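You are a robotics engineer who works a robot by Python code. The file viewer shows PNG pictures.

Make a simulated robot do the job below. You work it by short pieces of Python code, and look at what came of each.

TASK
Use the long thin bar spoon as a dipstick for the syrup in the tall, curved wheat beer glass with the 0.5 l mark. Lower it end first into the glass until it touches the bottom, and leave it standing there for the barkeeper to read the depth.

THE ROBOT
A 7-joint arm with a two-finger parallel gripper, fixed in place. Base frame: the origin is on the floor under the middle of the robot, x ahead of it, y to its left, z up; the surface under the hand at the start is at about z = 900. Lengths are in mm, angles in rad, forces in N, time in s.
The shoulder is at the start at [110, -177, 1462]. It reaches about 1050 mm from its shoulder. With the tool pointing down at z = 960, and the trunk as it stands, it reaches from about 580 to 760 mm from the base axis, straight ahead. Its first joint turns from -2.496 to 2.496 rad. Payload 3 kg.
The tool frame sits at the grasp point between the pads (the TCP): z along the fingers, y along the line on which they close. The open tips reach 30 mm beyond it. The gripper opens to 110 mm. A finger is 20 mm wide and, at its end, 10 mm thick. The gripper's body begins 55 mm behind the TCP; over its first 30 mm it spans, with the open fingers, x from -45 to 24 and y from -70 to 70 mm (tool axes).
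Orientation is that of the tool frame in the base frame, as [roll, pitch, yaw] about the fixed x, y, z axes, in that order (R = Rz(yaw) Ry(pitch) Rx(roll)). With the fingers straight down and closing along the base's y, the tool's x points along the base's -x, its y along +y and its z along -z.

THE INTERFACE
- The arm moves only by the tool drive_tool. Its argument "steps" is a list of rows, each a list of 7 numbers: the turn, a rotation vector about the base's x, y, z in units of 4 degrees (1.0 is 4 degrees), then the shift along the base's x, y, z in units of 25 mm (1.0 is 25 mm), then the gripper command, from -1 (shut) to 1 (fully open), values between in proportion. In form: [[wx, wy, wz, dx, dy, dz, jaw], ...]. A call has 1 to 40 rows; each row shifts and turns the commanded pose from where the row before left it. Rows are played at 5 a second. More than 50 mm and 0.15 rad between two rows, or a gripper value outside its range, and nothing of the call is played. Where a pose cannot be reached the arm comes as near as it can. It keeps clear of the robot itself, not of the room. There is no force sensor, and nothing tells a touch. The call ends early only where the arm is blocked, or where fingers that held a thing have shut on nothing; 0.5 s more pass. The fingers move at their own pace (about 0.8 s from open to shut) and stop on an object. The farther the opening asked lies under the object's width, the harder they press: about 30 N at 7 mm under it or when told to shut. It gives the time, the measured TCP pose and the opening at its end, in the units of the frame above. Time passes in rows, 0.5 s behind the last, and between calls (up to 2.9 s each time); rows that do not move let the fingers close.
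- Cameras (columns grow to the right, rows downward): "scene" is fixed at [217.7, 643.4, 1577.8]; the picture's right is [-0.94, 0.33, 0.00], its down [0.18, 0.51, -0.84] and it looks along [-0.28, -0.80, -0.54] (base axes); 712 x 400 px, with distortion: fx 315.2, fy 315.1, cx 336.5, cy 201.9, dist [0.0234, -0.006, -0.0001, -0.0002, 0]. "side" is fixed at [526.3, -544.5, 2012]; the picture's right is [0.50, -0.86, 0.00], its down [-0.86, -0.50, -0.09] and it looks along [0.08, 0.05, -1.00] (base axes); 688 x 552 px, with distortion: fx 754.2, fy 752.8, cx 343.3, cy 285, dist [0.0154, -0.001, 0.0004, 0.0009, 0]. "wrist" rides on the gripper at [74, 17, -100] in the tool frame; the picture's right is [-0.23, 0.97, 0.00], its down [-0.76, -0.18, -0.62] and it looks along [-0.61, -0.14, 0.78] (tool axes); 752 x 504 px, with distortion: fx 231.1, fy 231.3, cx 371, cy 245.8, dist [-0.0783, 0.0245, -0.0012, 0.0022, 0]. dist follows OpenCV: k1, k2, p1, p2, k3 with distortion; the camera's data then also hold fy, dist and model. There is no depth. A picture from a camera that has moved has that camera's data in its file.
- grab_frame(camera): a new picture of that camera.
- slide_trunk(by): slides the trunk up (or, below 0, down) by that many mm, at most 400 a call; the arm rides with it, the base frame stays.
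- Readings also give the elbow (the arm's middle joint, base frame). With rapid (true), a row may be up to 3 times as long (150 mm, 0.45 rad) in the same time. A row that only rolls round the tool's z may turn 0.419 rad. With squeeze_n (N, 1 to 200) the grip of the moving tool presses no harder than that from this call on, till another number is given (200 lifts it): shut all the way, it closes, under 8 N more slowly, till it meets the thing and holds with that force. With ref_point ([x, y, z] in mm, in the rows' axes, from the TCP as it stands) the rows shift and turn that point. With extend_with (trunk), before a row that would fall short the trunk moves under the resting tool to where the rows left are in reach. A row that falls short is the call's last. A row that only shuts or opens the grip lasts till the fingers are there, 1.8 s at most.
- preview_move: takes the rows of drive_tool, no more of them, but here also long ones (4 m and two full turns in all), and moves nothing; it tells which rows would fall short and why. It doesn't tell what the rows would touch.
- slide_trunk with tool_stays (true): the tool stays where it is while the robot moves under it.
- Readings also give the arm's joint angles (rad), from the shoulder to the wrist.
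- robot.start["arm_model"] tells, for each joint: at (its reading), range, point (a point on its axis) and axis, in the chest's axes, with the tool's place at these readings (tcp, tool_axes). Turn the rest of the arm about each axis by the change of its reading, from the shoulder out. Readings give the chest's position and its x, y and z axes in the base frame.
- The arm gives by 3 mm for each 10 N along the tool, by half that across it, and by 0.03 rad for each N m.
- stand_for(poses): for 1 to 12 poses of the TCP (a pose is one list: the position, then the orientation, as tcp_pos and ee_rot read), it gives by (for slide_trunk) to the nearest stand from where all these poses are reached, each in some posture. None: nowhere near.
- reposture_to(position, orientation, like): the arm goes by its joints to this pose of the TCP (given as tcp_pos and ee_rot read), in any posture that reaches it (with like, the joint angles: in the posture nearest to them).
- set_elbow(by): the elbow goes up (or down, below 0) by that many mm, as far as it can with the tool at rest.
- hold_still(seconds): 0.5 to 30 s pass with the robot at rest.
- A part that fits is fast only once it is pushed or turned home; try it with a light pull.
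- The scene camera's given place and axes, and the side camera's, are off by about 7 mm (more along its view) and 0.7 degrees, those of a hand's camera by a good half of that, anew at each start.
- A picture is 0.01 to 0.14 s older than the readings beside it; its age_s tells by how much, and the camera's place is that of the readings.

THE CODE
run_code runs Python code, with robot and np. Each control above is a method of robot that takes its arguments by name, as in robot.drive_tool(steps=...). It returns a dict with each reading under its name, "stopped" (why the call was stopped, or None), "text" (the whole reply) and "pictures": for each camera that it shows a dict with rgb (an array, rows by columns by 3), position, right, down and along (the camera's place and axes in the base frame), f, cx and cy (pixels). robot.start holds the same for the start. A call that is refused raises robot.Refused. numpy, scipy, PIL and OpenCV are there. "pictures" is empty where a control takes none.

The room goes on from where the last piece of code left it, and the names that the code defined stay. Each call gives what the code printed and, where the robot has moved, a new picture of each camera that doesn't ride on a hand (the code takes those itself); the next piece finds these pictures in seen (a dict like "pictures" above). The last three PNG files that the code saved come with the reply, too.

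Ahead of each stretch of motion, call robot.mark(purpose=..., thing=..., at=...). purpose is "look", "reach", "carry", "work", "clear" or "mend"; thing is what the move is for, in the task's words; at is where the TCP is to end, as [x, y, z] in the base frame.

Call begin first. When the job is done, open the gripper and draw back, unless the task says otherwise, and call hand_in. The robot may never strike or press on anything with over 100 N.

Request:
begin()

```text
The code runs in /workdir/runs/start0.
time: 0.0
tcp_pos: [681.7, -287.8, 1207.2]
ee_rot: [3.14, -0.002, 3.141]
opening: 110.1
joint angles: [1.213, 0.635, -0.634, 0.105, 0.363, -0.688, 0.216]
elbow: [470.7, -330.2, 1409.5]
trunk travel left (down, up): [-769.0, 121.0]
chest position: [2.3, -3.5, 1377.6]
chest axes: [[1.0, 0.0, -0.0019], [0.0, 1.0, 0.0022], [0.0019, -0.0022, 1.0]]
at 0 s; pictures: scene, side
```

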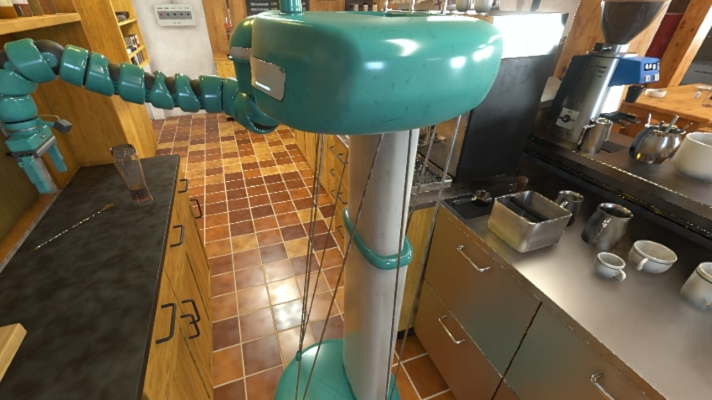

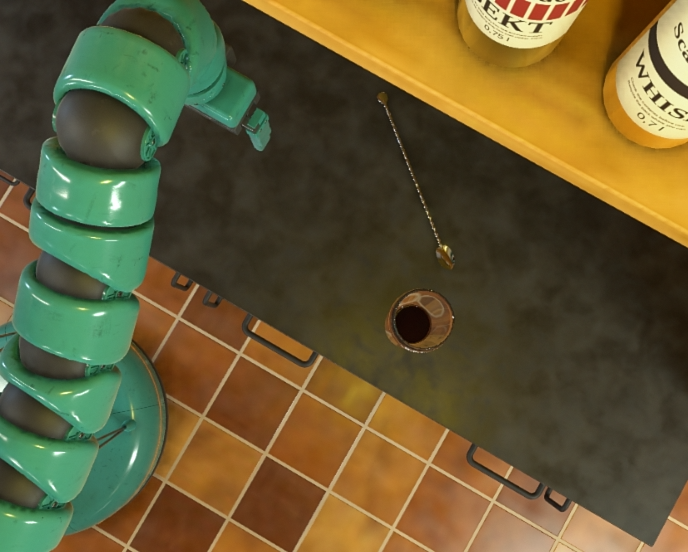

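```python
from PIL import Image
import cv2, json
print(robot.start.keys())
print(robot.start['arm_model'])
P={}
for c in ['scene','side','wrist']:
    r=robot.grab_frame(camera=c)
    P[c]=r['pictures'][c]
    print({k:v for k,v in P[c].items() if k!='rgb'})
def crop(p,box,s,name):
    im=Image.fromarray(p['rgb']).crop(box)
    im=im.resize((int(im.width*s),int(im.height*s)),Image.BICUBIC); im.save(name)
crop(P['scene'],(0,110,220,290),5,'a.png')
crop(P['side'],(340,70,500,370),4,'b.png')
crop(P['wrist'],(0,0,752,504),1.7,'c.png')
```

```text
dict_keys(['stopped', 'text', 'time', 'tcp_pos', 'ee_rot', 'opening', 'joint angles', 'elbow', 'trunk travel left (down, up)', 'chest position', 'chest axes', 'pictures', 'arm_model'])
{'at': [1.21265, 0.63513, -0.63338, 0.10489, 0.36285, -0.68836, 0.2159], 'range': [[-2.46091, 2.46091], [-0.41888, 0.64577], [-0.62832, 0.62832], [-0.29671, 0.64577], [-2.86234, 2.86234], [-0.68068, 0.68068], [-3.00197, 3.00197]], 'point': [[107.2, -174.0, 85.7], [142.8, -268.8, -70.7], [217.8, -359.3, -31.8], [466.8, -328.8, 32.1], [522.7, -316.5, 63.1], [676.5, -282.9, 28.5], [676.6, -283.1, -31.5]], 'axis': [[0.0019, -0.0022, -1.0], [-2.8097, -1.0515, -0.0031], [0.2338, -0.6192, -1.8873], [0.1401, -3.7931, 1.2619], [0.8587, 0.1901, 0.4759], [0.6427, -2.9303, 0.0107], [0.0025, -0.0031, -1.0]], 'slides': [False, False, False, False, False, False, False], 'tcp': [677.0, -283.5, -166.5], 'tool_axes': [[-1.0, 0.0, -0.0025], [0.0, 1.0, -0.0031], [0.0025, -0.0031, -1.0]]}
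{'position': array([ 217.7,  643.4, 1577.8]), 'right': array([-0.9441,  0.3297,  0.    ]), 'down': array([ 0.1767,  0.5058, -0.8444]), 'along': array([-0.2784, -0.7971, -0.5358]), 'f': 315.2, 'cx': 336.5, 'cy': 201.9, 'fy': 315.1, 'dist': array([ 0.0234, -0.006 , -0.0001, -0.0002,  0.    ]), 'model': 'radial', 'age_s': 0.039}
{'position': array([ 526.3, -544.5, 2012. ]), 'right': array([ 0.5036, -0.864 ,  0.    ]), 'down': array([-0.8605, -0.5015, -0.0896]), 'along': array([ 0.0774,  0.0451, -0.996 ]), 'f': 754.2, 'cx': 343.3, 'cy': 285.0, 'fy': 752.8, 'dist': array([ 0.0154, -0.001 ,  0.0004,  0.0009,  0.    ]), 'model': 'radial', 'age_s': 0.045}
{'position': array([ 608.7, -273.2, 1307.9]), 'right': array([2.275e-01, 9.737e-01, 2.000e-04]), 'down': array([ 0.7627, -0.1783,  0.6216]), 'along': array([ 0.6053, -0.1413, -0.7833]), 'f': 231.1, 'cx': 371.0, 'cy': 245.8, 'fy': 231.3, 'dist': array([-0.0783,  0.0245, -0.0012,  0.0022,  0.    ]), 'model': 'radial', 'age_s': 0.026}
at 0 s; pictures: a.png, b.png, c.png
```

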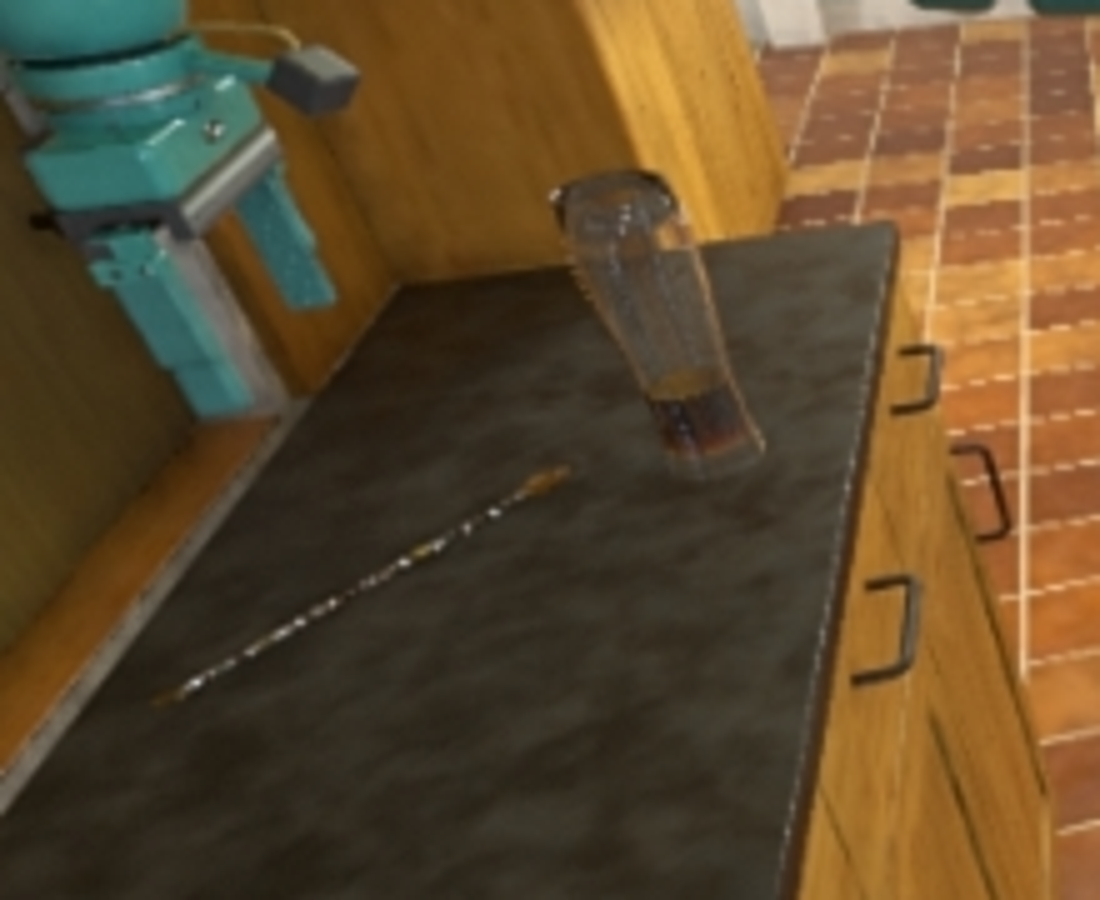

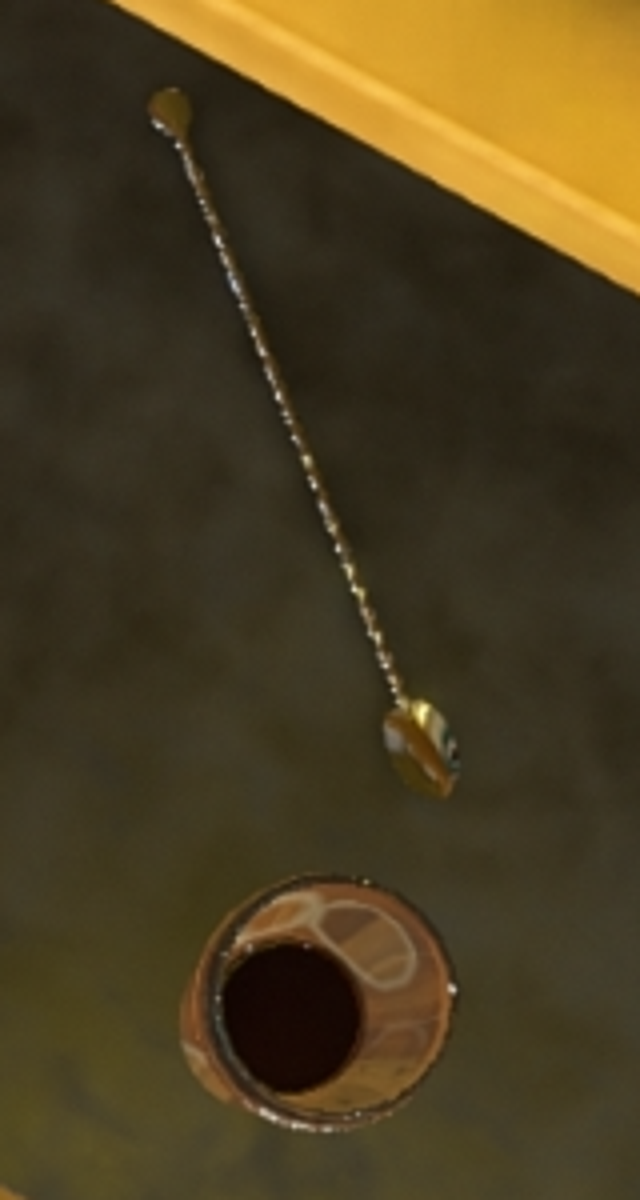

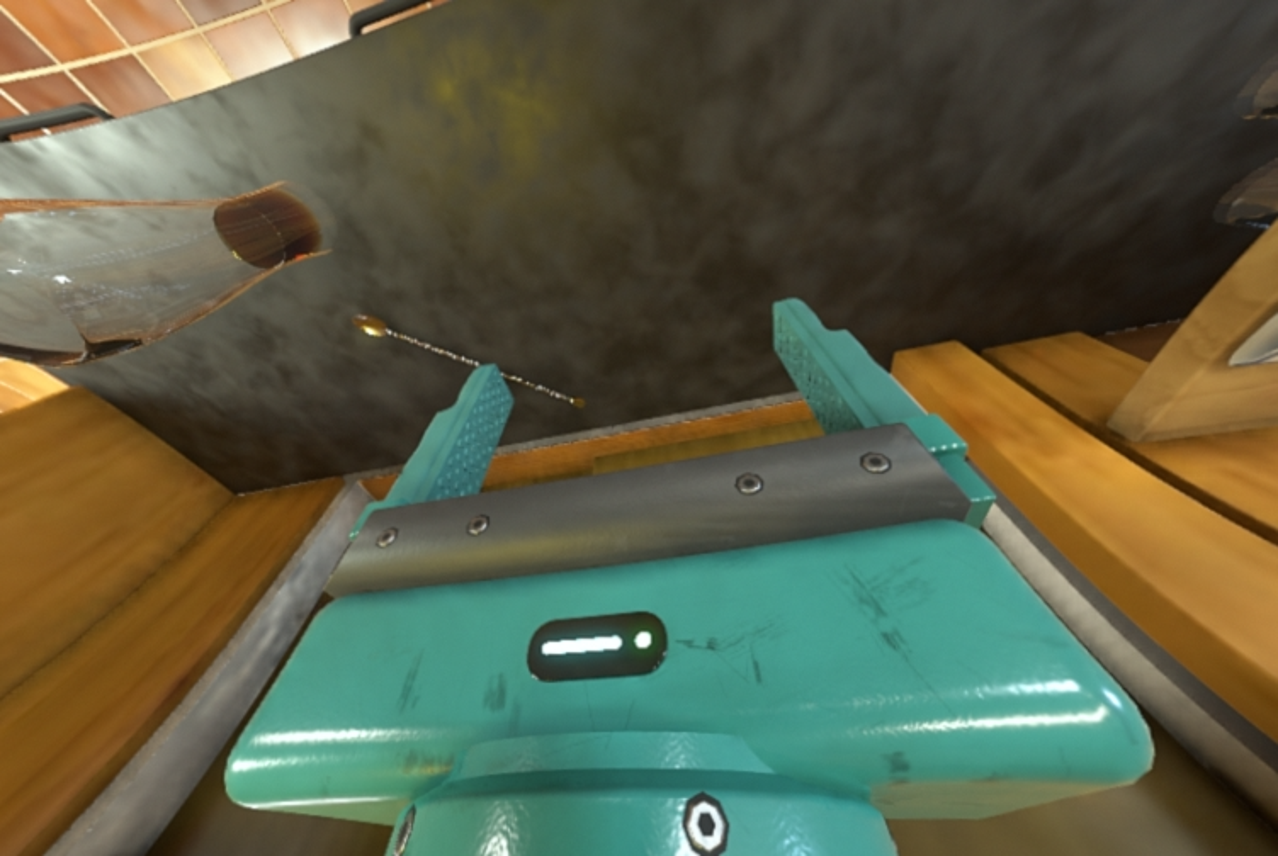

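```python
from scipy.spatial.transform import Rotation as Rot
np.set_printoptions(precision=3,suppress=True,linewidth=150)
def K(p): return np.array([[p['f'],0,p['cx']],[0,p['fy'],p['cy']],[0,0,1.]])
def ray(p,u,v):
    n=cv2.undistortPointsIter(np.array([[[u,v]]],float),K(p),np.array(p['dist'],float),None,None,(3,100,1e-9))[0,0]
    d=n[0]*p['right']+n[1]*p['down']+p['along']
    return np.array(p['position'],float),d/np.linalg.norm(d)
def onz(p,u,v,z):
    o,d=ray(p,u,v); return o+d*(z-o[2])/d[2]
def proj(p,X):
    X=np.atleast_2d(np.array(X,float))
    R=np.array([p['right'],p['down'],p['along']])
    Y=(X-p['position'])@R.T
    return cv2.projectPoints(Y,np.zeros(3),np.zeros(3),K(p),np.array(p['dist'],float))[0][:,0]
def tri(rs):
    A=np.zeros((3,3));b=np.zeros(3)
    for o,d in rs:
        M=np.eye(3)-np.outer(d,d);A+=M;b+=M@o
    x=np.linalg.solve(A,b)
    return x,[round(float(np.linalg.norm(np.cross(x-o,d))),1) for o,d in rs]
S,D,W=P['scene'],P['side'],P['wrist']
pts={'knob':[(S,(163/5-.5,110+700/5-.5)),(D,(340+170/4-.5,70+112/4-.5)),(W,(578/1.7-.5,402/1.7-.5))],
'bowl':[(S,(545/5-.5,110+480/5-.5)),(D,(340+423/4-.5,70+748/4-.5)),(W,(370/1.7-.5,326/1.7-.5))],
'tip':[(S,(571/5-.5,110+467/5-.5)),(D,(340+443/4-.5,70+798/4-.5)),(W,(354/1.7-.5,319/1.7-.5))],
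'rim':[(S,(612/5-.5,110+198/5-.5)),(D,(340+330/4-.5,70+1003/4-.5))],
'base':[(S,(715/5-.5,110+452/5-.5)),(D,(340+277/4-.5,70+1022/4-.5)),(W,(295/1.7-.5,220/1.7-.5))]}
for k,v in pts.items():
    print(k,tri([ray(p,*uv) for p,uv in v]))
    for p,uv in v: print('    ',onz(p,*uv,904))
crop(P['scene'],(0,0,356,400),3,'a.png')
crop(P['wrist'],(600,0,752,300),4,'b.png')
crop(P['wrist'],(0,60,360,300),4,'c.png')
```

```text
knob (array([ 877.936, -405.019,  908.177]), [6.7, 8.2, 1.5])
     [ 874.2  -411.11  904.  ]
     [ 887.418 -401.501  904.   ]
     [ 878.914 -406.25   904.   ]
bowl (array([ 715.66 , -604.09 ,  912.763]), [12.3, 7.8, 5.3])
     [ 710.891 -625.764  904.   ]
     [ 724.991 -603.256  904.   ]
     [ 721.542 -606.793  904.   ]
tip (array([ 703.228, -619.507,  911.327]), [13.8, 8.0, 6.6])
     [ 696.451 -640.564  904.   ]
     [ 712.491 -618.82   904.   ]
     [ 709.356 -619.928  904.   ]
rim (array([ 598.015, -606.928, 1129.029]), [7.7, 7.7])
     [  776.982 -1234.708   904.   ]
     [ 625.613 -620.36   904.   ]
base (array([ 601.245, -608.649,  911.339]), [12.0, 8.2, 4.2])
     [ 594.679 -628.629  904.   ]
     [ 609.757 -607.032  904.   ]
     [ 604.576 -611.531  904.   ]
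at 0 s; pictures: a.png, b.png, c.png
```

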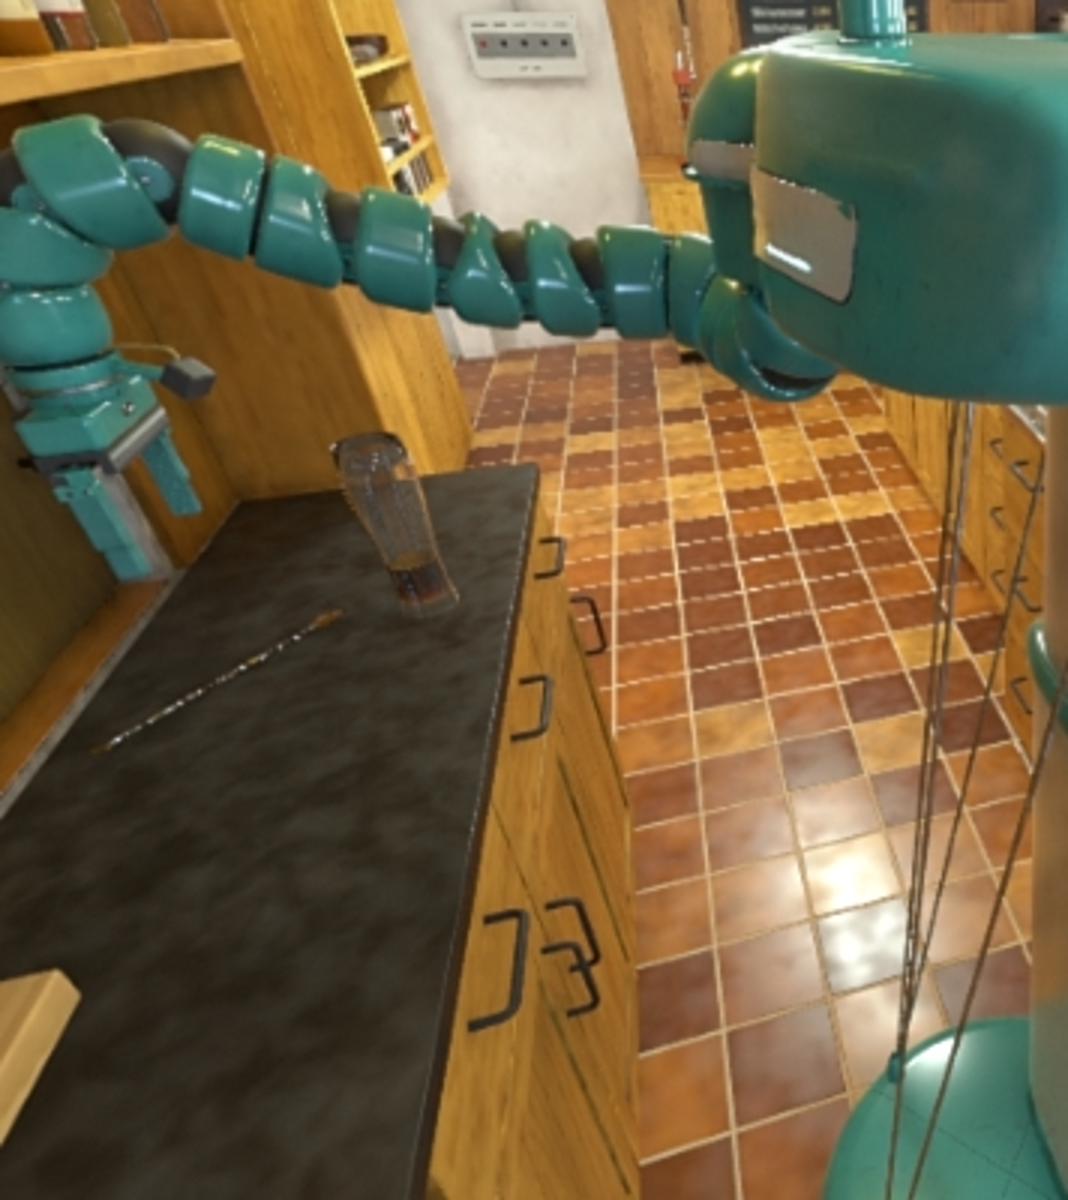

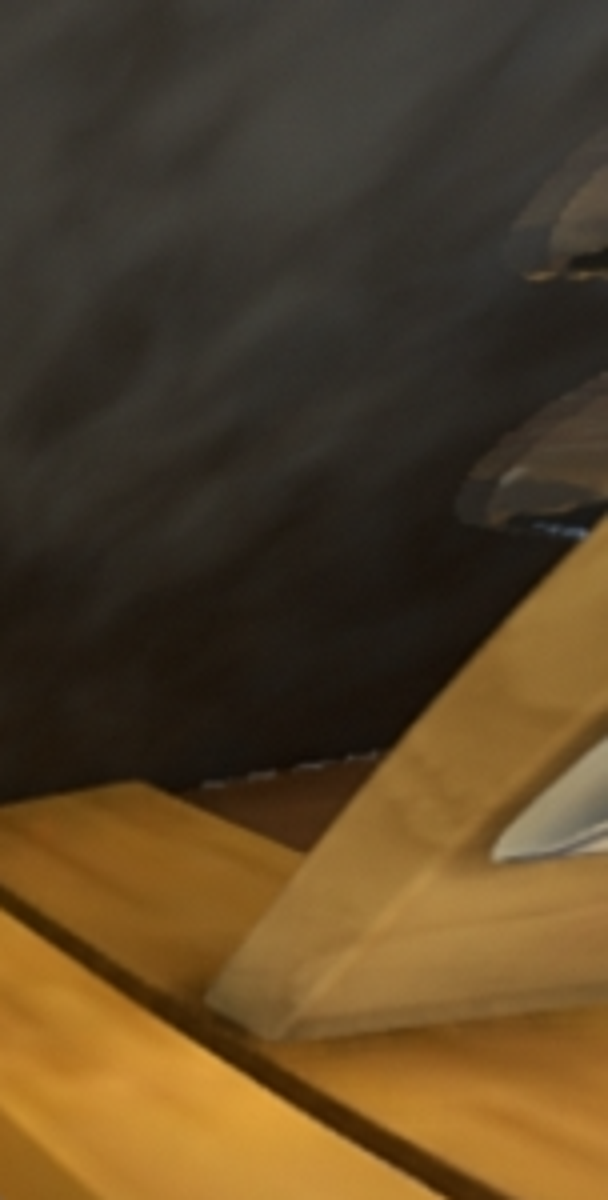

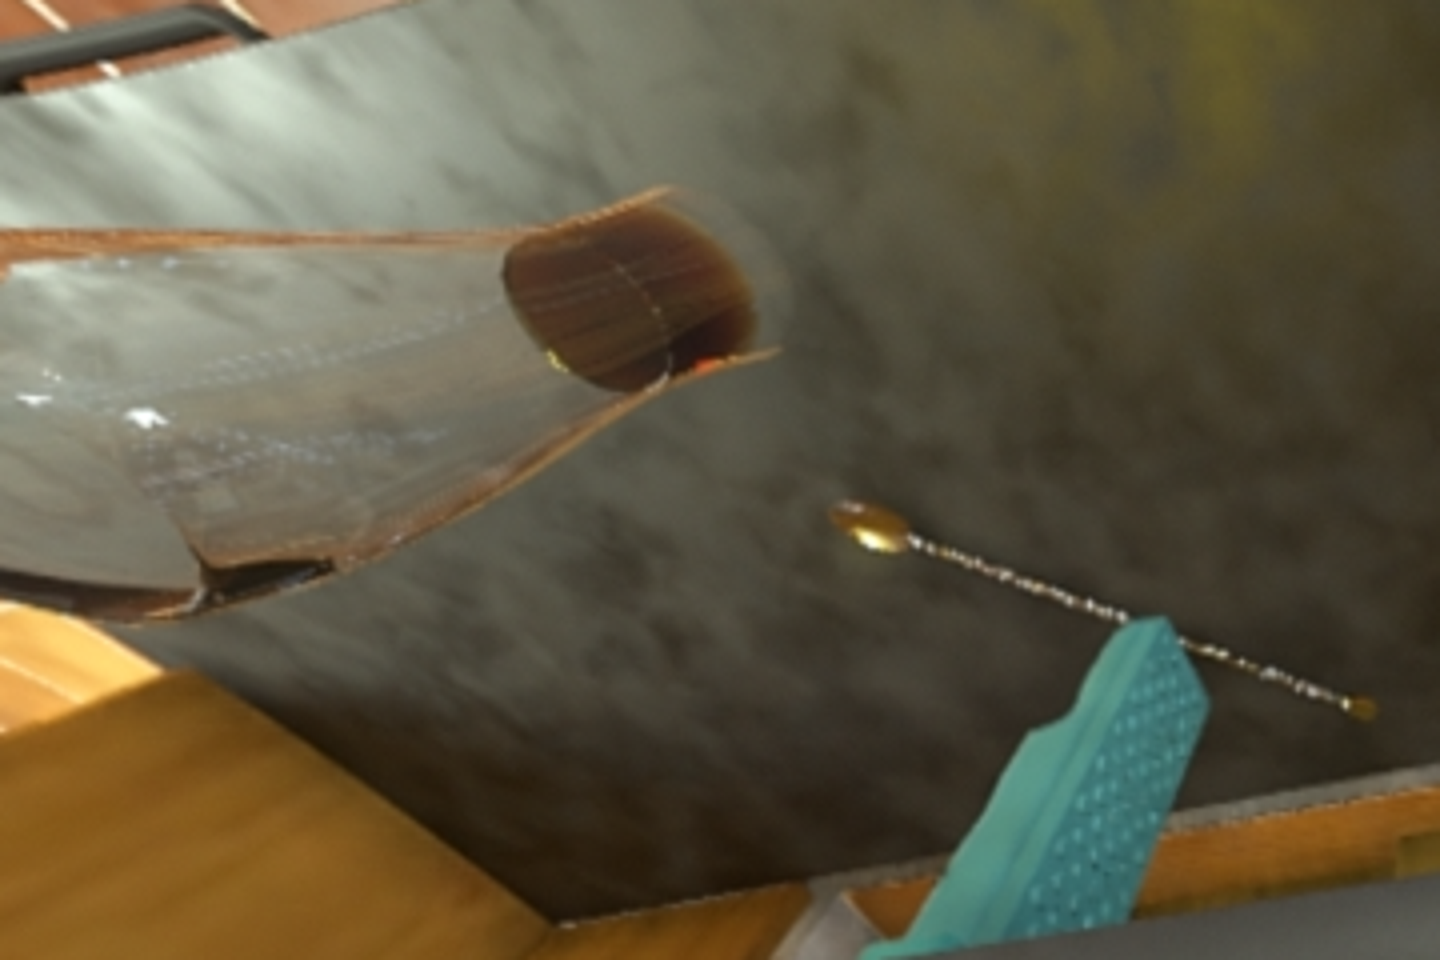

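```python
# shelf edge: line along y ; intersect planes from two cameras
def plane(p,a,b):
    o,d1=ray(p,*a);_,d2=ray(p,*b);n=np.cross(d1,d2);return n/np.linalg.norm(n),o
n1,o1=plane(D,(243,0),(687,245))
for uv in [(0,34),(80,20),(0,22),(78,13)]:
    o,d=ray(S,*uv); t=n1@(o1-o)/(n1@d); print(uv,o+t*d)
print('other glasses',onz(W,745,55,900),onz(W,735,115,900))
print('back edge',onz(W,600/1.7,430/1.7,900),onz(S,50,110+470/5,900))
AM=robot.start['arm_model']
def FK(q,chest=np.array(robot.start['chest position']),axes=np.array(robot.start['chest axes'])):
    T=np.eye(4);pts=[]
    for i in range(7):
        p=np.array(AM['point'][i]);a=np.array(AM['axis'][i])
        pts.append(T[:3,:3]@p+T[:3,3])
        R=Rot.from_rotvec(a*(q[i]-AM['at'][i])).as_matrix()
        M=np.eye(4);M[:3,:3]=R;M[:3,3]=p-R@p;T=T@M
    tcp=T[:3,:3]@np.array(AM['tcp'])+T[:3,3]
    Rt=T[:3,:3]@np.array(AM['tool_axes']).T
    return axes.T@tcp+chest,axes.T@Rt,np.array(pts)@axes+chest
print(FK(AM['at']))
def eul(R): return Rot.from_matrix(R).as_euler('xyz')
def Rxz(x,z):
    x=np.array(x,float);z=np.array(z,float);z/=np.linalg.norm(z);x=x-z*(x@z);x/=np.linalg.norm(x);return np.column_stack([x,np.cross(z,x),z])
knob=np.array([880,-405,905.]);tip=np.array([708,-620,905.])
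u=(tip-knob)/np.linalg.norm(tip-knob);print(u,np.linalg.norm(tip-knob))
g=knob+u*28; g[2]=931
Rg=Rxz(u,[0,0,-1])
G=np.array([603,-610.])
print(robot.stand_for(poses=[list(g)+list(eul(Rg))]))
for az in [-90,-60,-45,-30,-15,0,20,51]:
    a=np.radians(az);zd=np.array([np.cos(a),np.sin(a),0])
    Rd=Rxz([0,0,-1],zd)
    hi=np.r_[G,1420]-26*zd;lo=np.r_[G,1165]-26*zd
    r=robot.stand_for(poses=[list(hi)+list(eul(Rd)),list(lo)+list(eul(Rd))])
    r2=robot.stand_for(poses=[list(g)+list(eul(Rg)),list(hi)+list(eul(Rd)),list(lo)+list(eul(Rd))])
    print(az,r['text'],'|',r2['text'])
```

```text
(0, 34) [ 705.016 -468.338 1502.377]
(80, 20) [  710.029 -1119.724  1503.549]
(0, 22) [ 696.219 -475.194 1527.536]
(78, 13) [  701.03  -1095.888  1528.558]
other glasses [718.934 219.84  900.   ] [799.589 268.636 900.   ]
back edge [ 934.912 -392.238  900.   ] [ 928.623 -719.768  900.   ]
(array([ 678.984, -286.634, 1209.19 ]), array([[-1.   , -0.   ,  0.001],
       [ 0.   ,  1.   , -0.001],
       [-0.001, -0.001, -1.   ]]), array([[ 109.663, -177.689, 1462.714],
       [ 144.966, -272.144, 1306.037],
       [ 220.04 , -362.73 , 1344.596],
       [ 469.161, -332.371, 1408.09 ],
       [ 525.12 , -320.139, 1439.011],
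       [ 678.854, -286.463, 1404.192],
       [ 678.84 , -286.531, 1344.192]]))
[-0.625 -0.781  0.   ] 275.3343422096125
{'stopped': None, 'text': 'by: None', 'by': None, 'pictures': {}}
solution.py:74: UserWarning: Gimbal lock detected. Setting third angle to zero since it is not possible to uniquely determine all angles.
-90 by: 0.0 | by: None
-60 by: 0.0 | by: None
-45 by: 0.0 | by: None
-30 by: 0.0 | by: None
-15 by: 0.0 | by: None
0 by: 0.0 | by: None
20 by: 0.0 | by: None
51 by: None | by: None
at 0 s; pictures: scene, side
```

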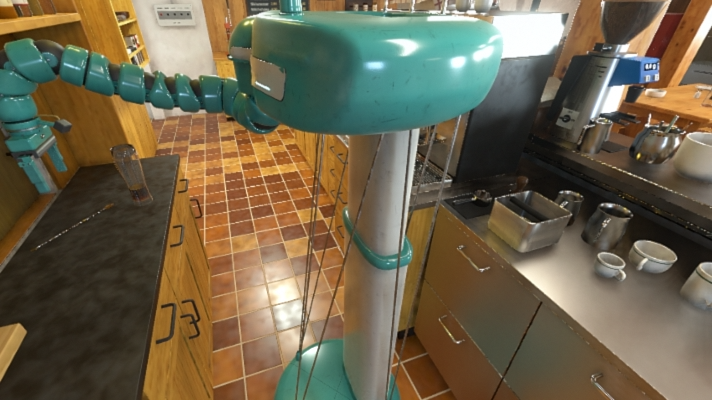

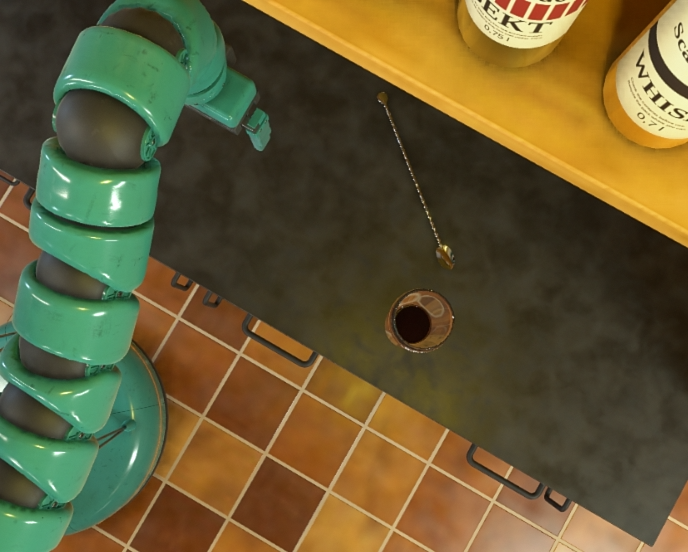

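```python
import warnings; warnings.filterwarnings('ignore')
from scipy.optimize import least_squares
C0=np.array(robot.start['chest position']);rng=np.array(AM['range'])
def IK(p,R,q0=None,h=None,h0=-300,m=0.0):
    q0=np.array(AM['at']) if q0 is None else np.array(q0)
    lo=np.r_[rng[:,0]+m,-769];hi=np.r_[rng[:,1]-m,121]
    def f(x):
        hh=x[7] if h is None else h
        a,B,_=FK(x[:7],C0+[0,0,hh])
        return np.r_[a-p,300*Rot.from_matrix(B@R.T).as_rotvec(),0.3*(x[:7]-q0)]
    x0=np.clip(np.r_[q0,h0],lo+1e-3,hi-1e-3)
    s=least_squares(f,x0,bounds=(lo,hi),x_scale=[1]*7+[500])
    return s.x,np.linalg.norm(s.fun[:6])
v=np.array([-u[1],u[0],0]); print(v)
def Rgr(roll,pitch):
    # roll: fingers lean outward across the spoon; pitch: fingers lean toward the knob
    z=np.array([0,0,-1.])*np.cos(np.radians(roll))+v*np.sin(np.radians(roll))
    R=Rxz(u,z)
    return R@Rot.from_euler('y',-pitch,degrees=True).as_matrix()
for s in [22,30,40]:
  for roll,pitch in [(0,0),(3,0),(6,0),(10,0),(15,0),(0,10),(0,20)]:
    R=Rgr(roll,pitch);c=knob+u*s;c[2]=901;p=c-30*R[:,2]
    x,e=IK(p,R)
    print(s,roll,pitch,R[:,2],x,round(e,1),robot.stand_for(poses=[list(p)+list(eul(R))])['by'])
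```

```text
[ 0.781 -0.625  0.   ]
22 0 0 [ 0.  0. -1.] [   0.486    0.487   -0.089    0.155   -0.021   -0.644   -1.215 -182.409] 84.6 None
22 3 0 [ 0.041 -0.033 -0.999] [   0.481    0.487   -0.091    0.155   -0.041   -0.633   -1.215 -183.603] 75.4 None
22 6 0 [ 0.082 -0.065 -0.995] [   0.475    0.487   -0.093    0.155   -0.061   -0.622   -1.214 -185.162] 66.4 None
22 10 0 [ 0.136 -0.108 -0.985] [   0.467    0.488   -0.096    0.154   -0.089   -0.608   -1.212 -187.777] 54.4 None
22 15 0 [ 0.202 -0.162 -0.966] [   0.456    0.488   -0.099    0.154   -0.125   -0.589   -1.206 -191.96 ] 39.7 None
22 0 10 [ 0.108  0.136 -0.985] [   0.535    0.487   -0.073    0.154    0.158   -0.63    -1.214 -185.481] 74.1 None
22 0 20 [ 0.214  0.267 -0.94 ] [   0.585    0.486   -0.056    0.149    0.338   -0.614   -1.224 -194.538] 66.0 None
30 0 0 [ 0.  0. -1.] [   0.496    0.487   -0.089    0.155   -0.021   -0.645   -1.224 -182.27 ] 82.2 None
30 3 0 [ 0.041 -0.033 -0.999] [   0.49     0.487   -0.091    0.155   -0.04    -0.634   -1.224 -183.461] 73.0 None
30 6 0 [ 0.082 -0.065 -0.995] [   0.484    0.487   -0.093    0.155   -0.06    -0.623   -1.223 -184.981] 63.9 None
30 10 0 [ 0.136 -0.108 -0.985] [   0.477    0.488   -0.096    0.154   -0.088   -0.609   -1.221 -187.567] 51.9 None
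30 15 0 [ 0.202 -0.162 -0.966] [   0.466    0.488   -0.099    0.154   -0.123   -0.59    -1.216 -191.71 ] 37.1 None
30 0 10 [ 0.108  0.136 -0.985] [   0.545    0.487   -0.073    0.154    0.159   -0.631   -1.223 -185.304] 72.0 None
30 0 20 [ 0.214  0.267 -0.94 ] [   0.595    0.486   -0.056    0.149    0.34    -0.616   -1.233 -194.334] 64.3 None
40 0 0 [ 0.  0. -1.] [   0.508    0.487   -0.089    0.155   -0.021   -0.647   -1.236 -182.121] 79.4 None
40 3 0 [ 0.041 -0.033 -0.999] [   0.502    0.487   -0.091    0.155   -0.04    -0.636   -1.236 -183.299] 70.1 None
40 6 0 [ 0.082 -0.065 -0.995] [   0.497    0.487   -0.093    0.155   -0.059   -0.625   -1.235 -184.789] 61.0 None
40 10 0 [ 0.136 -0.108 -0.985] [   0.489    0.488   -0.095    0.154   -0.086   -0.61    -1.233 -187.32 ] 48.9 None
40 15 0 [ 0.202 -0.162 -0.966] [   0.479    0.488   -0.098    0.154   -0.12    -0.592   -1.228 -191.393] 34.0 None
40 0 10 [ 0.108  0.136 -0.985] [   0.558    0.487   -0.072    0.154    0.16    -0.634   -1.235 -185.086] 69.5 None
40 0 20 [ 0.214  0.267 -0.94 ] [   0.608    0.486   -0.056    0.148    0.342   -0.618   -1.245 -194.085] 62.2 None
at 0 s; pictures: scene, side
```

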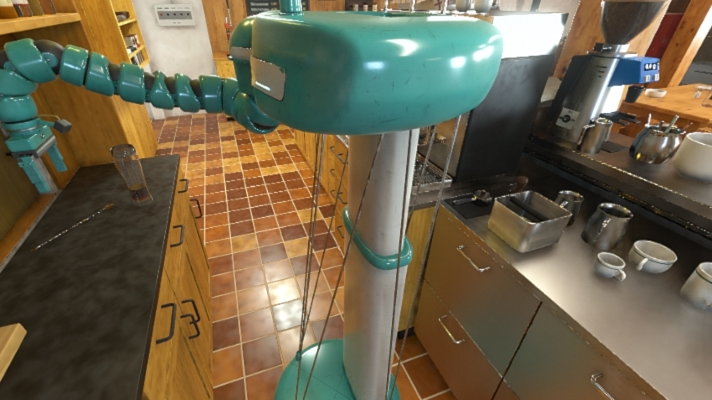

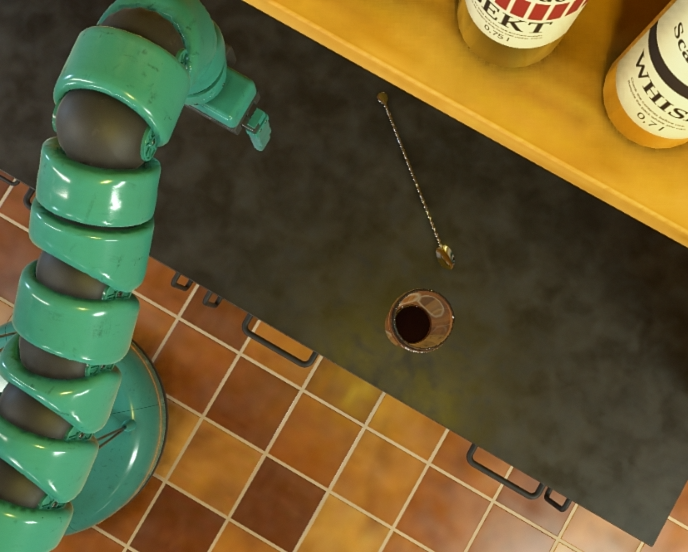

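```python
import time
def sf(p,R): return robot.stand_for(poses=[[float(a) for a in list(p)+list(eul(R))]])['by']
t=time.time()
sh=np.array([110,-177,0.])
c=knob+u*30;c[2]=901
dr=c-sh;dr[2]=0;print(np.linalg.norm(dr));dr/=np.linalg.norm(dr)
for back in [0,20,40,60,80,100,120]:
    R=Rgr(0,0);print('back',back,sf(c-dr*back-30*R[:,2],R))
print(time.time()-t)
for roll,pitch in [(20,0),(25,0),(30,0),(35,0),(0,30),(0,45),(0,60),(10,30),(10,45),(15,30),(20,20)]:
    R=Rgr(roll,pitch);print(roll,pitch,sf(c-30*R[:,2],R))
print(time.time()-t)
for s in [100,140,180,225]:
  c=knob+u*s;c[2]=901
  print(s,[(roll,sf(c-30*Rgr(roll,0)[:,2],Rgr(roll,0))) for roll in [0,5,10,15]])
print(time.time()-t)
```

```text
792.2154846480636
back 0 None
back 20 None
back 40 None
back 60 None
back 80 None
back 100 -200.0
back 120 -200.0
1.259826421737671
20 0 None
25 0 -300.0
30 0 -300.0
35 0 -300.0
0 30 None
0 45 None
0 60 None
10 30 None
10 45 None
15 30 -200.0
20 20 -300.0
3.2564187049865723
100 [(0, None), (5, None), (10, None), (15, None)]
140 [(0, None), (5, None), (10, None), (15, -200.0)]
180 [(0, None), (5, None), (10, None), (15, -300.0)]
225 [(0, None), (5, None), (10, None), (15, -300.0)]
6.230592727661133
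at 0 s; pictures: scene, side
```

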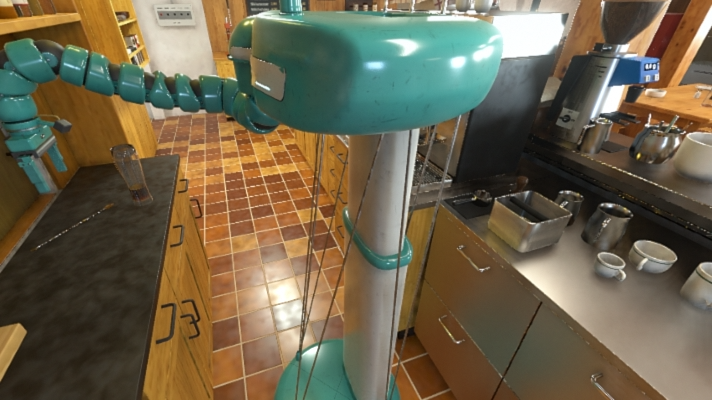

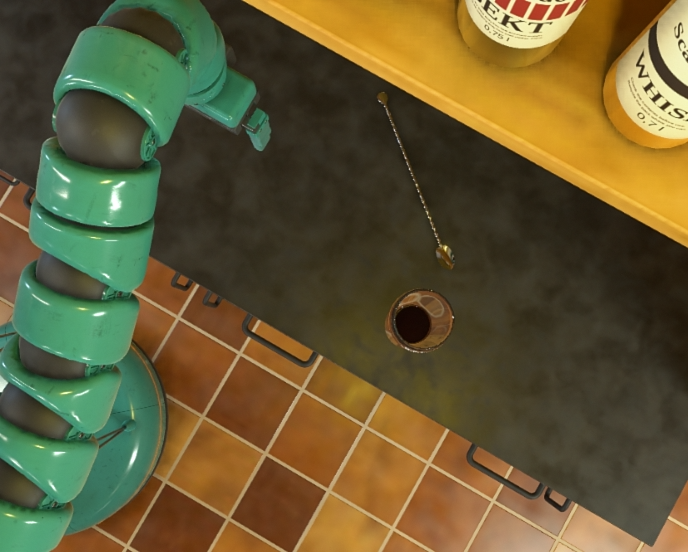

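```python
def Rl(a,th):
    a=np.radians(a);th=np.radians(th)
    return Rxz([-np.cos(th)*np.cos(a),-np.cos(th)*np.sin(a),-np.sin(th)],[np.sin(th)*np.cos(a),np.sin(th)*np.sin(a),-np.cos(th)])
def jaw(w): return float(np.clip(w/55-1,-1,1))
def rows(p0,R0,path):
    out=[]
    for p,R,w in path:
        rv=Rot.from_matrix(R@R0.T).as_rotvec()
        out.append([float(x) for x in list(rv/np.radians(4))+list((np.array(p)-p0)/25)]+[jaw(w)])
        p0,R0=np.array(p),R
    return out
def pose(r): return np.array(r['tcp_pos'],float),Rot.from_euler('xyz',r['ee_rot']).as_matrix()
p0,R0=pose(robot.start)
c0=knob+u*36;c0[2]=901
c1=c0+np.array([-112,45,0])
def rake(t,w=30):
    a=12+(82-12)*t**2;th=31*(1-t)
    R=Rl(a,th);return c0+(c1-c0)*t-R@np.array([10,-w/2,30]),R,w
for dz in [200,240]:
    path=[(rake(0)[0]+[0,0,40+dz],rake(0)[1],30)]+[(rake(t)[0]+[0,0,dz],rake(t)[1],30) for t in np.linspace(0,1,9)]
    r=robot.preview_move(steps=rows(p0,R0,path));print(dz,r['text'])
    q=None
    for p,R,w in path:
        x,e=IK(p,R,q,h=0);q=x[:7];print(p,q,round(e,1),np.linalg.norm((p-195*R[:,2]-sh)[:2]).round())
print(r.keys())
```

```text
200 every row is in reach
[ 847.663 -419.869 1171.865] [ 0.673  0.514 -0.135  0.134  0.293 -0.539 -0.531] 1.4 692.0
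[ 847.663 -419.869 1131.865] [ 0.661  0.485 -0.129  0.145  0.275 -0.529 -0.554] 0.0 692.0
[ 835.459 -413.959 1132.26 ] [ 0.682  0.508 -0.152  0.108  0.25  -0.521 -0.561] 0.1 689.0
[ 822.735 -408.218 1132.511] [ 0.681  0.518 -0.157  0.095  0.237 -0.535 -0.606] 0.1 687.0
[ 809.448 -402.506 1132.619] [ 0.674  0.525 -0.157  0.088  0.228 -0.556 -0.69 ] 0.1 686.0
[ 795.534 -396.759 1132.581] [ 0.667  0.53  -0.157  0.082  0.214 -0.579 -0.812] 0.1 686.0
[ 780.901 -391.009 1132.4  ] [ 0.705  0.531 -0.195  0.086  0.184 -0.606 -0.946] 0.0 684.0
[ 765.452 -385.417 1132.074] [ 0.719  0.542 -0.218  0.067  0.154 -0.612 -1.135] 0.0 679.0
[ 749.136 -380.299 1131.607] [ 0.748  0.559 -0.256  0.039  0.121 -0.602 -1.353] 0.0 669.0
[ 732.049 -376.121 1131.   ] [ 0.827  0.576 -0.333  0.015  0.098 -0.584 -1.58 ] 0.0 653.0
240 every row is in reach
[ 847.663 -419.869 1211.865] [ 0.57   0.529 -0.055  0.149  0.331 -0.576 -0.54 ] 2.8 692.0
[ 847.663 -419.869 1171.865] [ 0.569  0.498 -0.055  0.167  0.32  -0.572 -0.55 ] 0.0 692.0
[ 835.459 -413.959 1172.26 ] [ 0.579  0.536 -0.072  0.097  0.29  -0.537 -0.594] 0.0 689.0
[ 822.735 -408.218 1172.511] [ 0.578  0.545 -0.077  0.087  0.271 -0.554 -0.64 ] 0.2 687.0
[ 809.448 -402.506 1172.619] [ 0.58   0.549 -0.083  0.084  0.255 -0.579 -0.719] 0.2 686.0
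[ 795.534 -396.759 1172.581] [ 0.581  0.553 -0.091  0.081  0.236 -0.603 -0.837] 0.3 686.0
[ 780.901 -391.009 1172.4  ] [ 0.626  0.557 -0.133  0.08   0.211 -0.626 -0.971] 0.0 684.0
[ 765.452 -385.417 1172.074] [ 0.642  0.569 -0.158  0.06   0.178 -0.63  -1.163] 0.0 679.0
[ 749.136 -380.299 1171.607] [ 0.716  0.583 -0.228  0.04   0.152 -0.626 -1.363] 0.0 669.0
[ 732.049 -376.121 1171.   ] [ 0.765  0.606 -0.282  0.004  0.135 -0.598 -1.616] 0.0 653.0
dict_keys(['stopped', 'text', 'every row is in reach', 'pictures'])
at 0 s; pictures: scene, side
```

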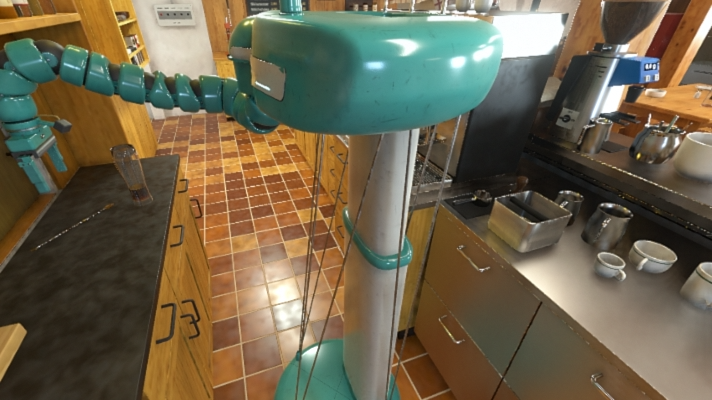

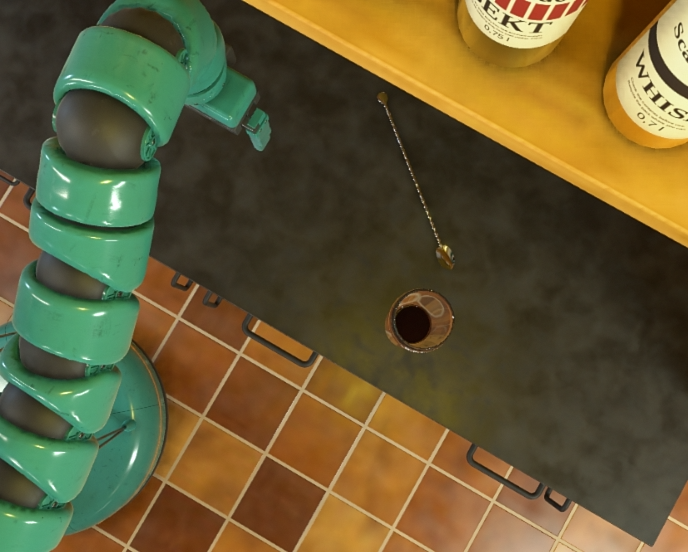

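```python
def snap(c,n=4):
    ps=[robot.grab_frame(camera=c)['pictures'][c] for _ in range(n)]
    p=dict(ps[-1]);p['f32']=np.mean([q['rgb'].astype(np.float32) for q in ps],0);p['rgb']=p['f32'].round().astype(np.uint8);return p
LOG=[]
def rec(r):
    e={'r':r,'W':snap('wrist'),'D':snap('side'),'S':snap('scene')};LOG.append(e);return e
rec(robot.start)
robot.mark(purpose='reach',thing='bar spoon',at=[848,-420,932])
r=robot.slide_trunk(by=-200);print(r['text'])
e=rec(r);crop(e['W'],(0,0,752,504),1.7,'c.png')
```

```text
time: 2.8
tcp_pos: [681.4, -288.7, 1008.5]
ee_rot: [3.14, -0.002, 3.141]
opening: 110.1
joint angles: [1.213, 0.639, -0.632, 0.103, 0.374, -0.686, 0.215]
elbow: [469.6, -334.0, 1211.6]
trunk travel left (down, up): [-569.0, 321.0]
chest position: [2.3, -3.1, 1177.6]
chest axes: [[1.0, 0.0, -0.0019], [0.0, 1.0, 0.0021], [0.0019, -0.0021, 1.0]]
at 3 s; pictures: scene, side, c.png
```

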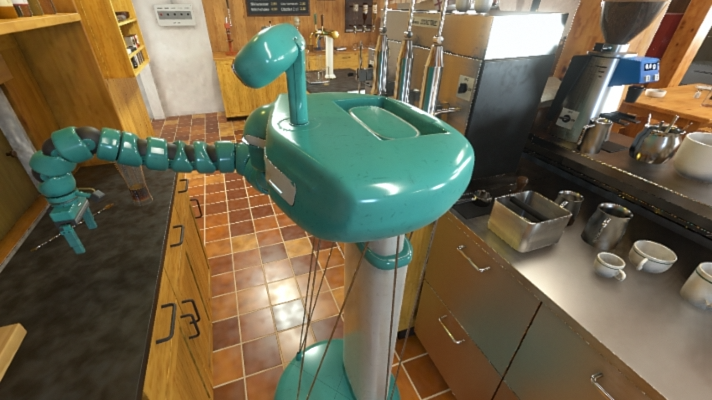

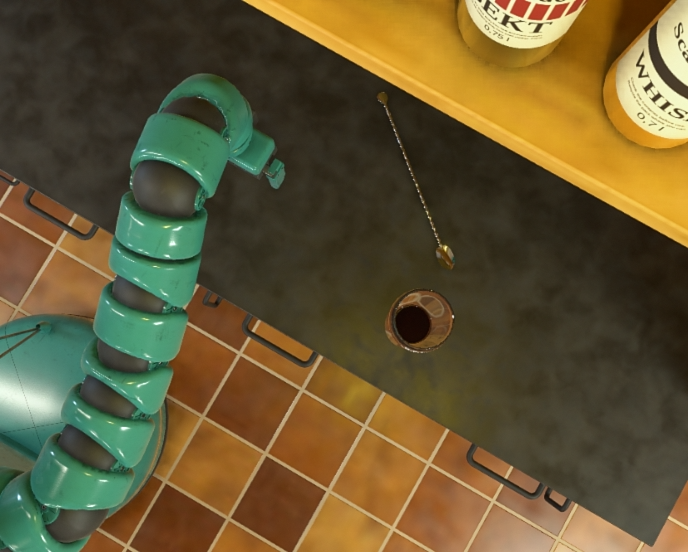

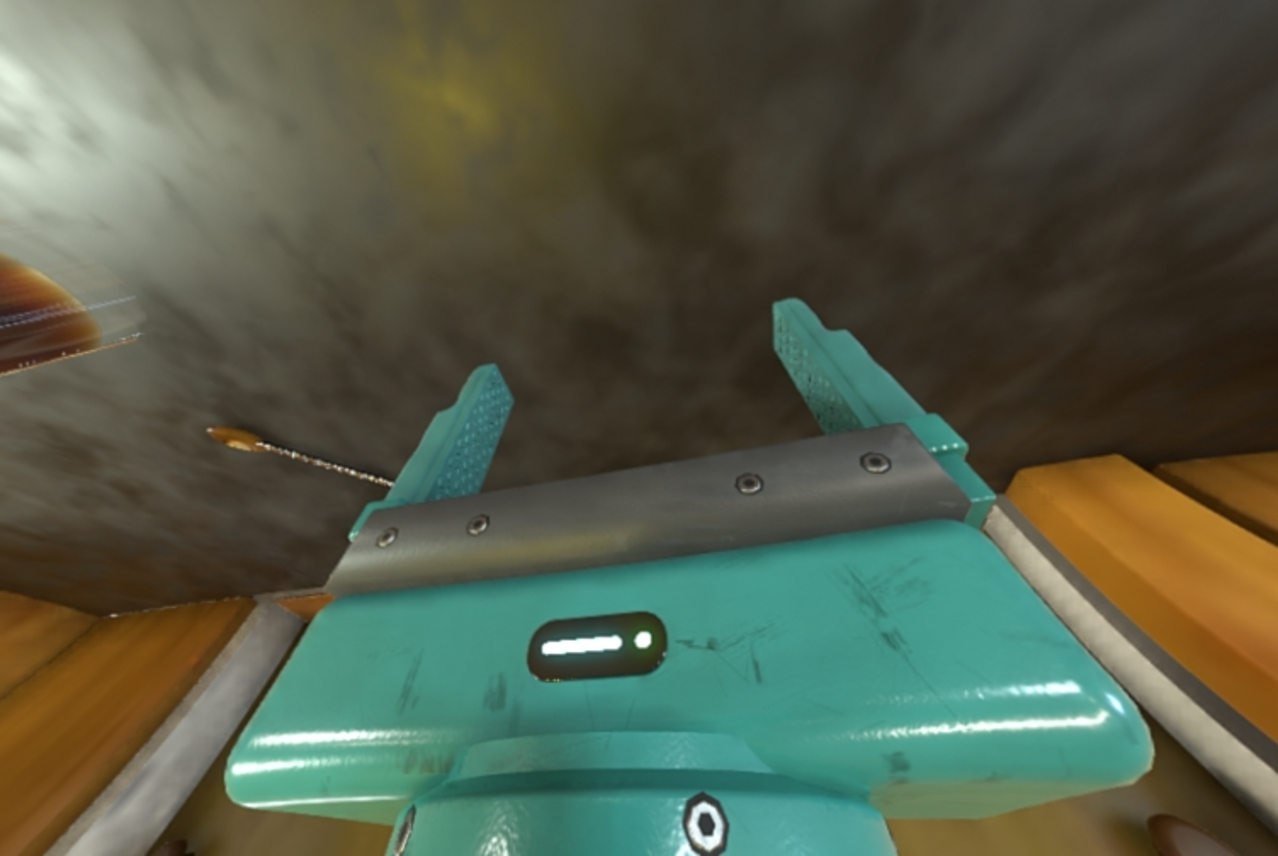

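```python
from scipy.spatial.transform import Slerp
def ease(t): return t*t*(3-2*t)
def slerp(Ra,Rb,t): return Rot.from_rotvec(Rot.from_matrix(Rb@Ra.T).as_rotvec()*t).as_matrix()@Ra
print(tri([ray(LOG[0]['W'],354/1.7-.5,319/1.7-.5),ray(LOG[1]['W'],206/1.7-.5,431/1.7-.5)]))
p0,R0=pose(r)
p1,R1,w=rake(0);p1=p1+[-4,0,25]
N=11
path=[]
for i in range(1,N+1):
    t=ease(i/N);tr=ease(min(1,i/(N-1)))
    p=p0+(p1-p0)*t;p[2]=p0[2]+(p1[2]-p0[2])*t**1.6
    path.append((p,slerp(R0,R1,tr),110+(30-110)*min(1,i/8)))
st=rows(p0,R0,path);pv=robot.preview_move(steps=st);print(pv['text'])
if pv['text']=='every row is in reach':
    r=robot.drive_tool(steps=st);print(r['text']);CMD=(p1,R1);print(p1,eul(R1))
    e=rec(r);crop(e['W'],(0,0,752,504),1.7,'c.png');crop(e['W'],(290,130,470,260),7,'b.png')
```

```text
(array([ 710.695, -625.646,  897.437]), [0.3, 0.3])
every row is in reach
time: 6.1
tcp_pos: [843.4, -419.8, 957.7]
ee_rot: [-3.135, 0.543, -2.934]
opening: 29.6
joint angles: [0.939, 0.555, -0.349, 0.045, 0.283, -0.443, -0.433]
elbow: [508.3, -400.2, 1146.4]
joints allow a turn about the tool's z of: [3.491, -2.443]
trunk travel left (down, up): [-569.0, 321.0]
chest position: [3.3, -1.9, 1180.8]
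chest axes: [[1.0, 0.0001, -0.0022], [-0.0001, 1.0, 0.0025], [0.0022, -0.0025, 1.0]]
[ 843.663 -419.869  956.865] [-3.142  0.541 -2.932]
at 6 s; pictures: scene, side, c.png, b.png
```

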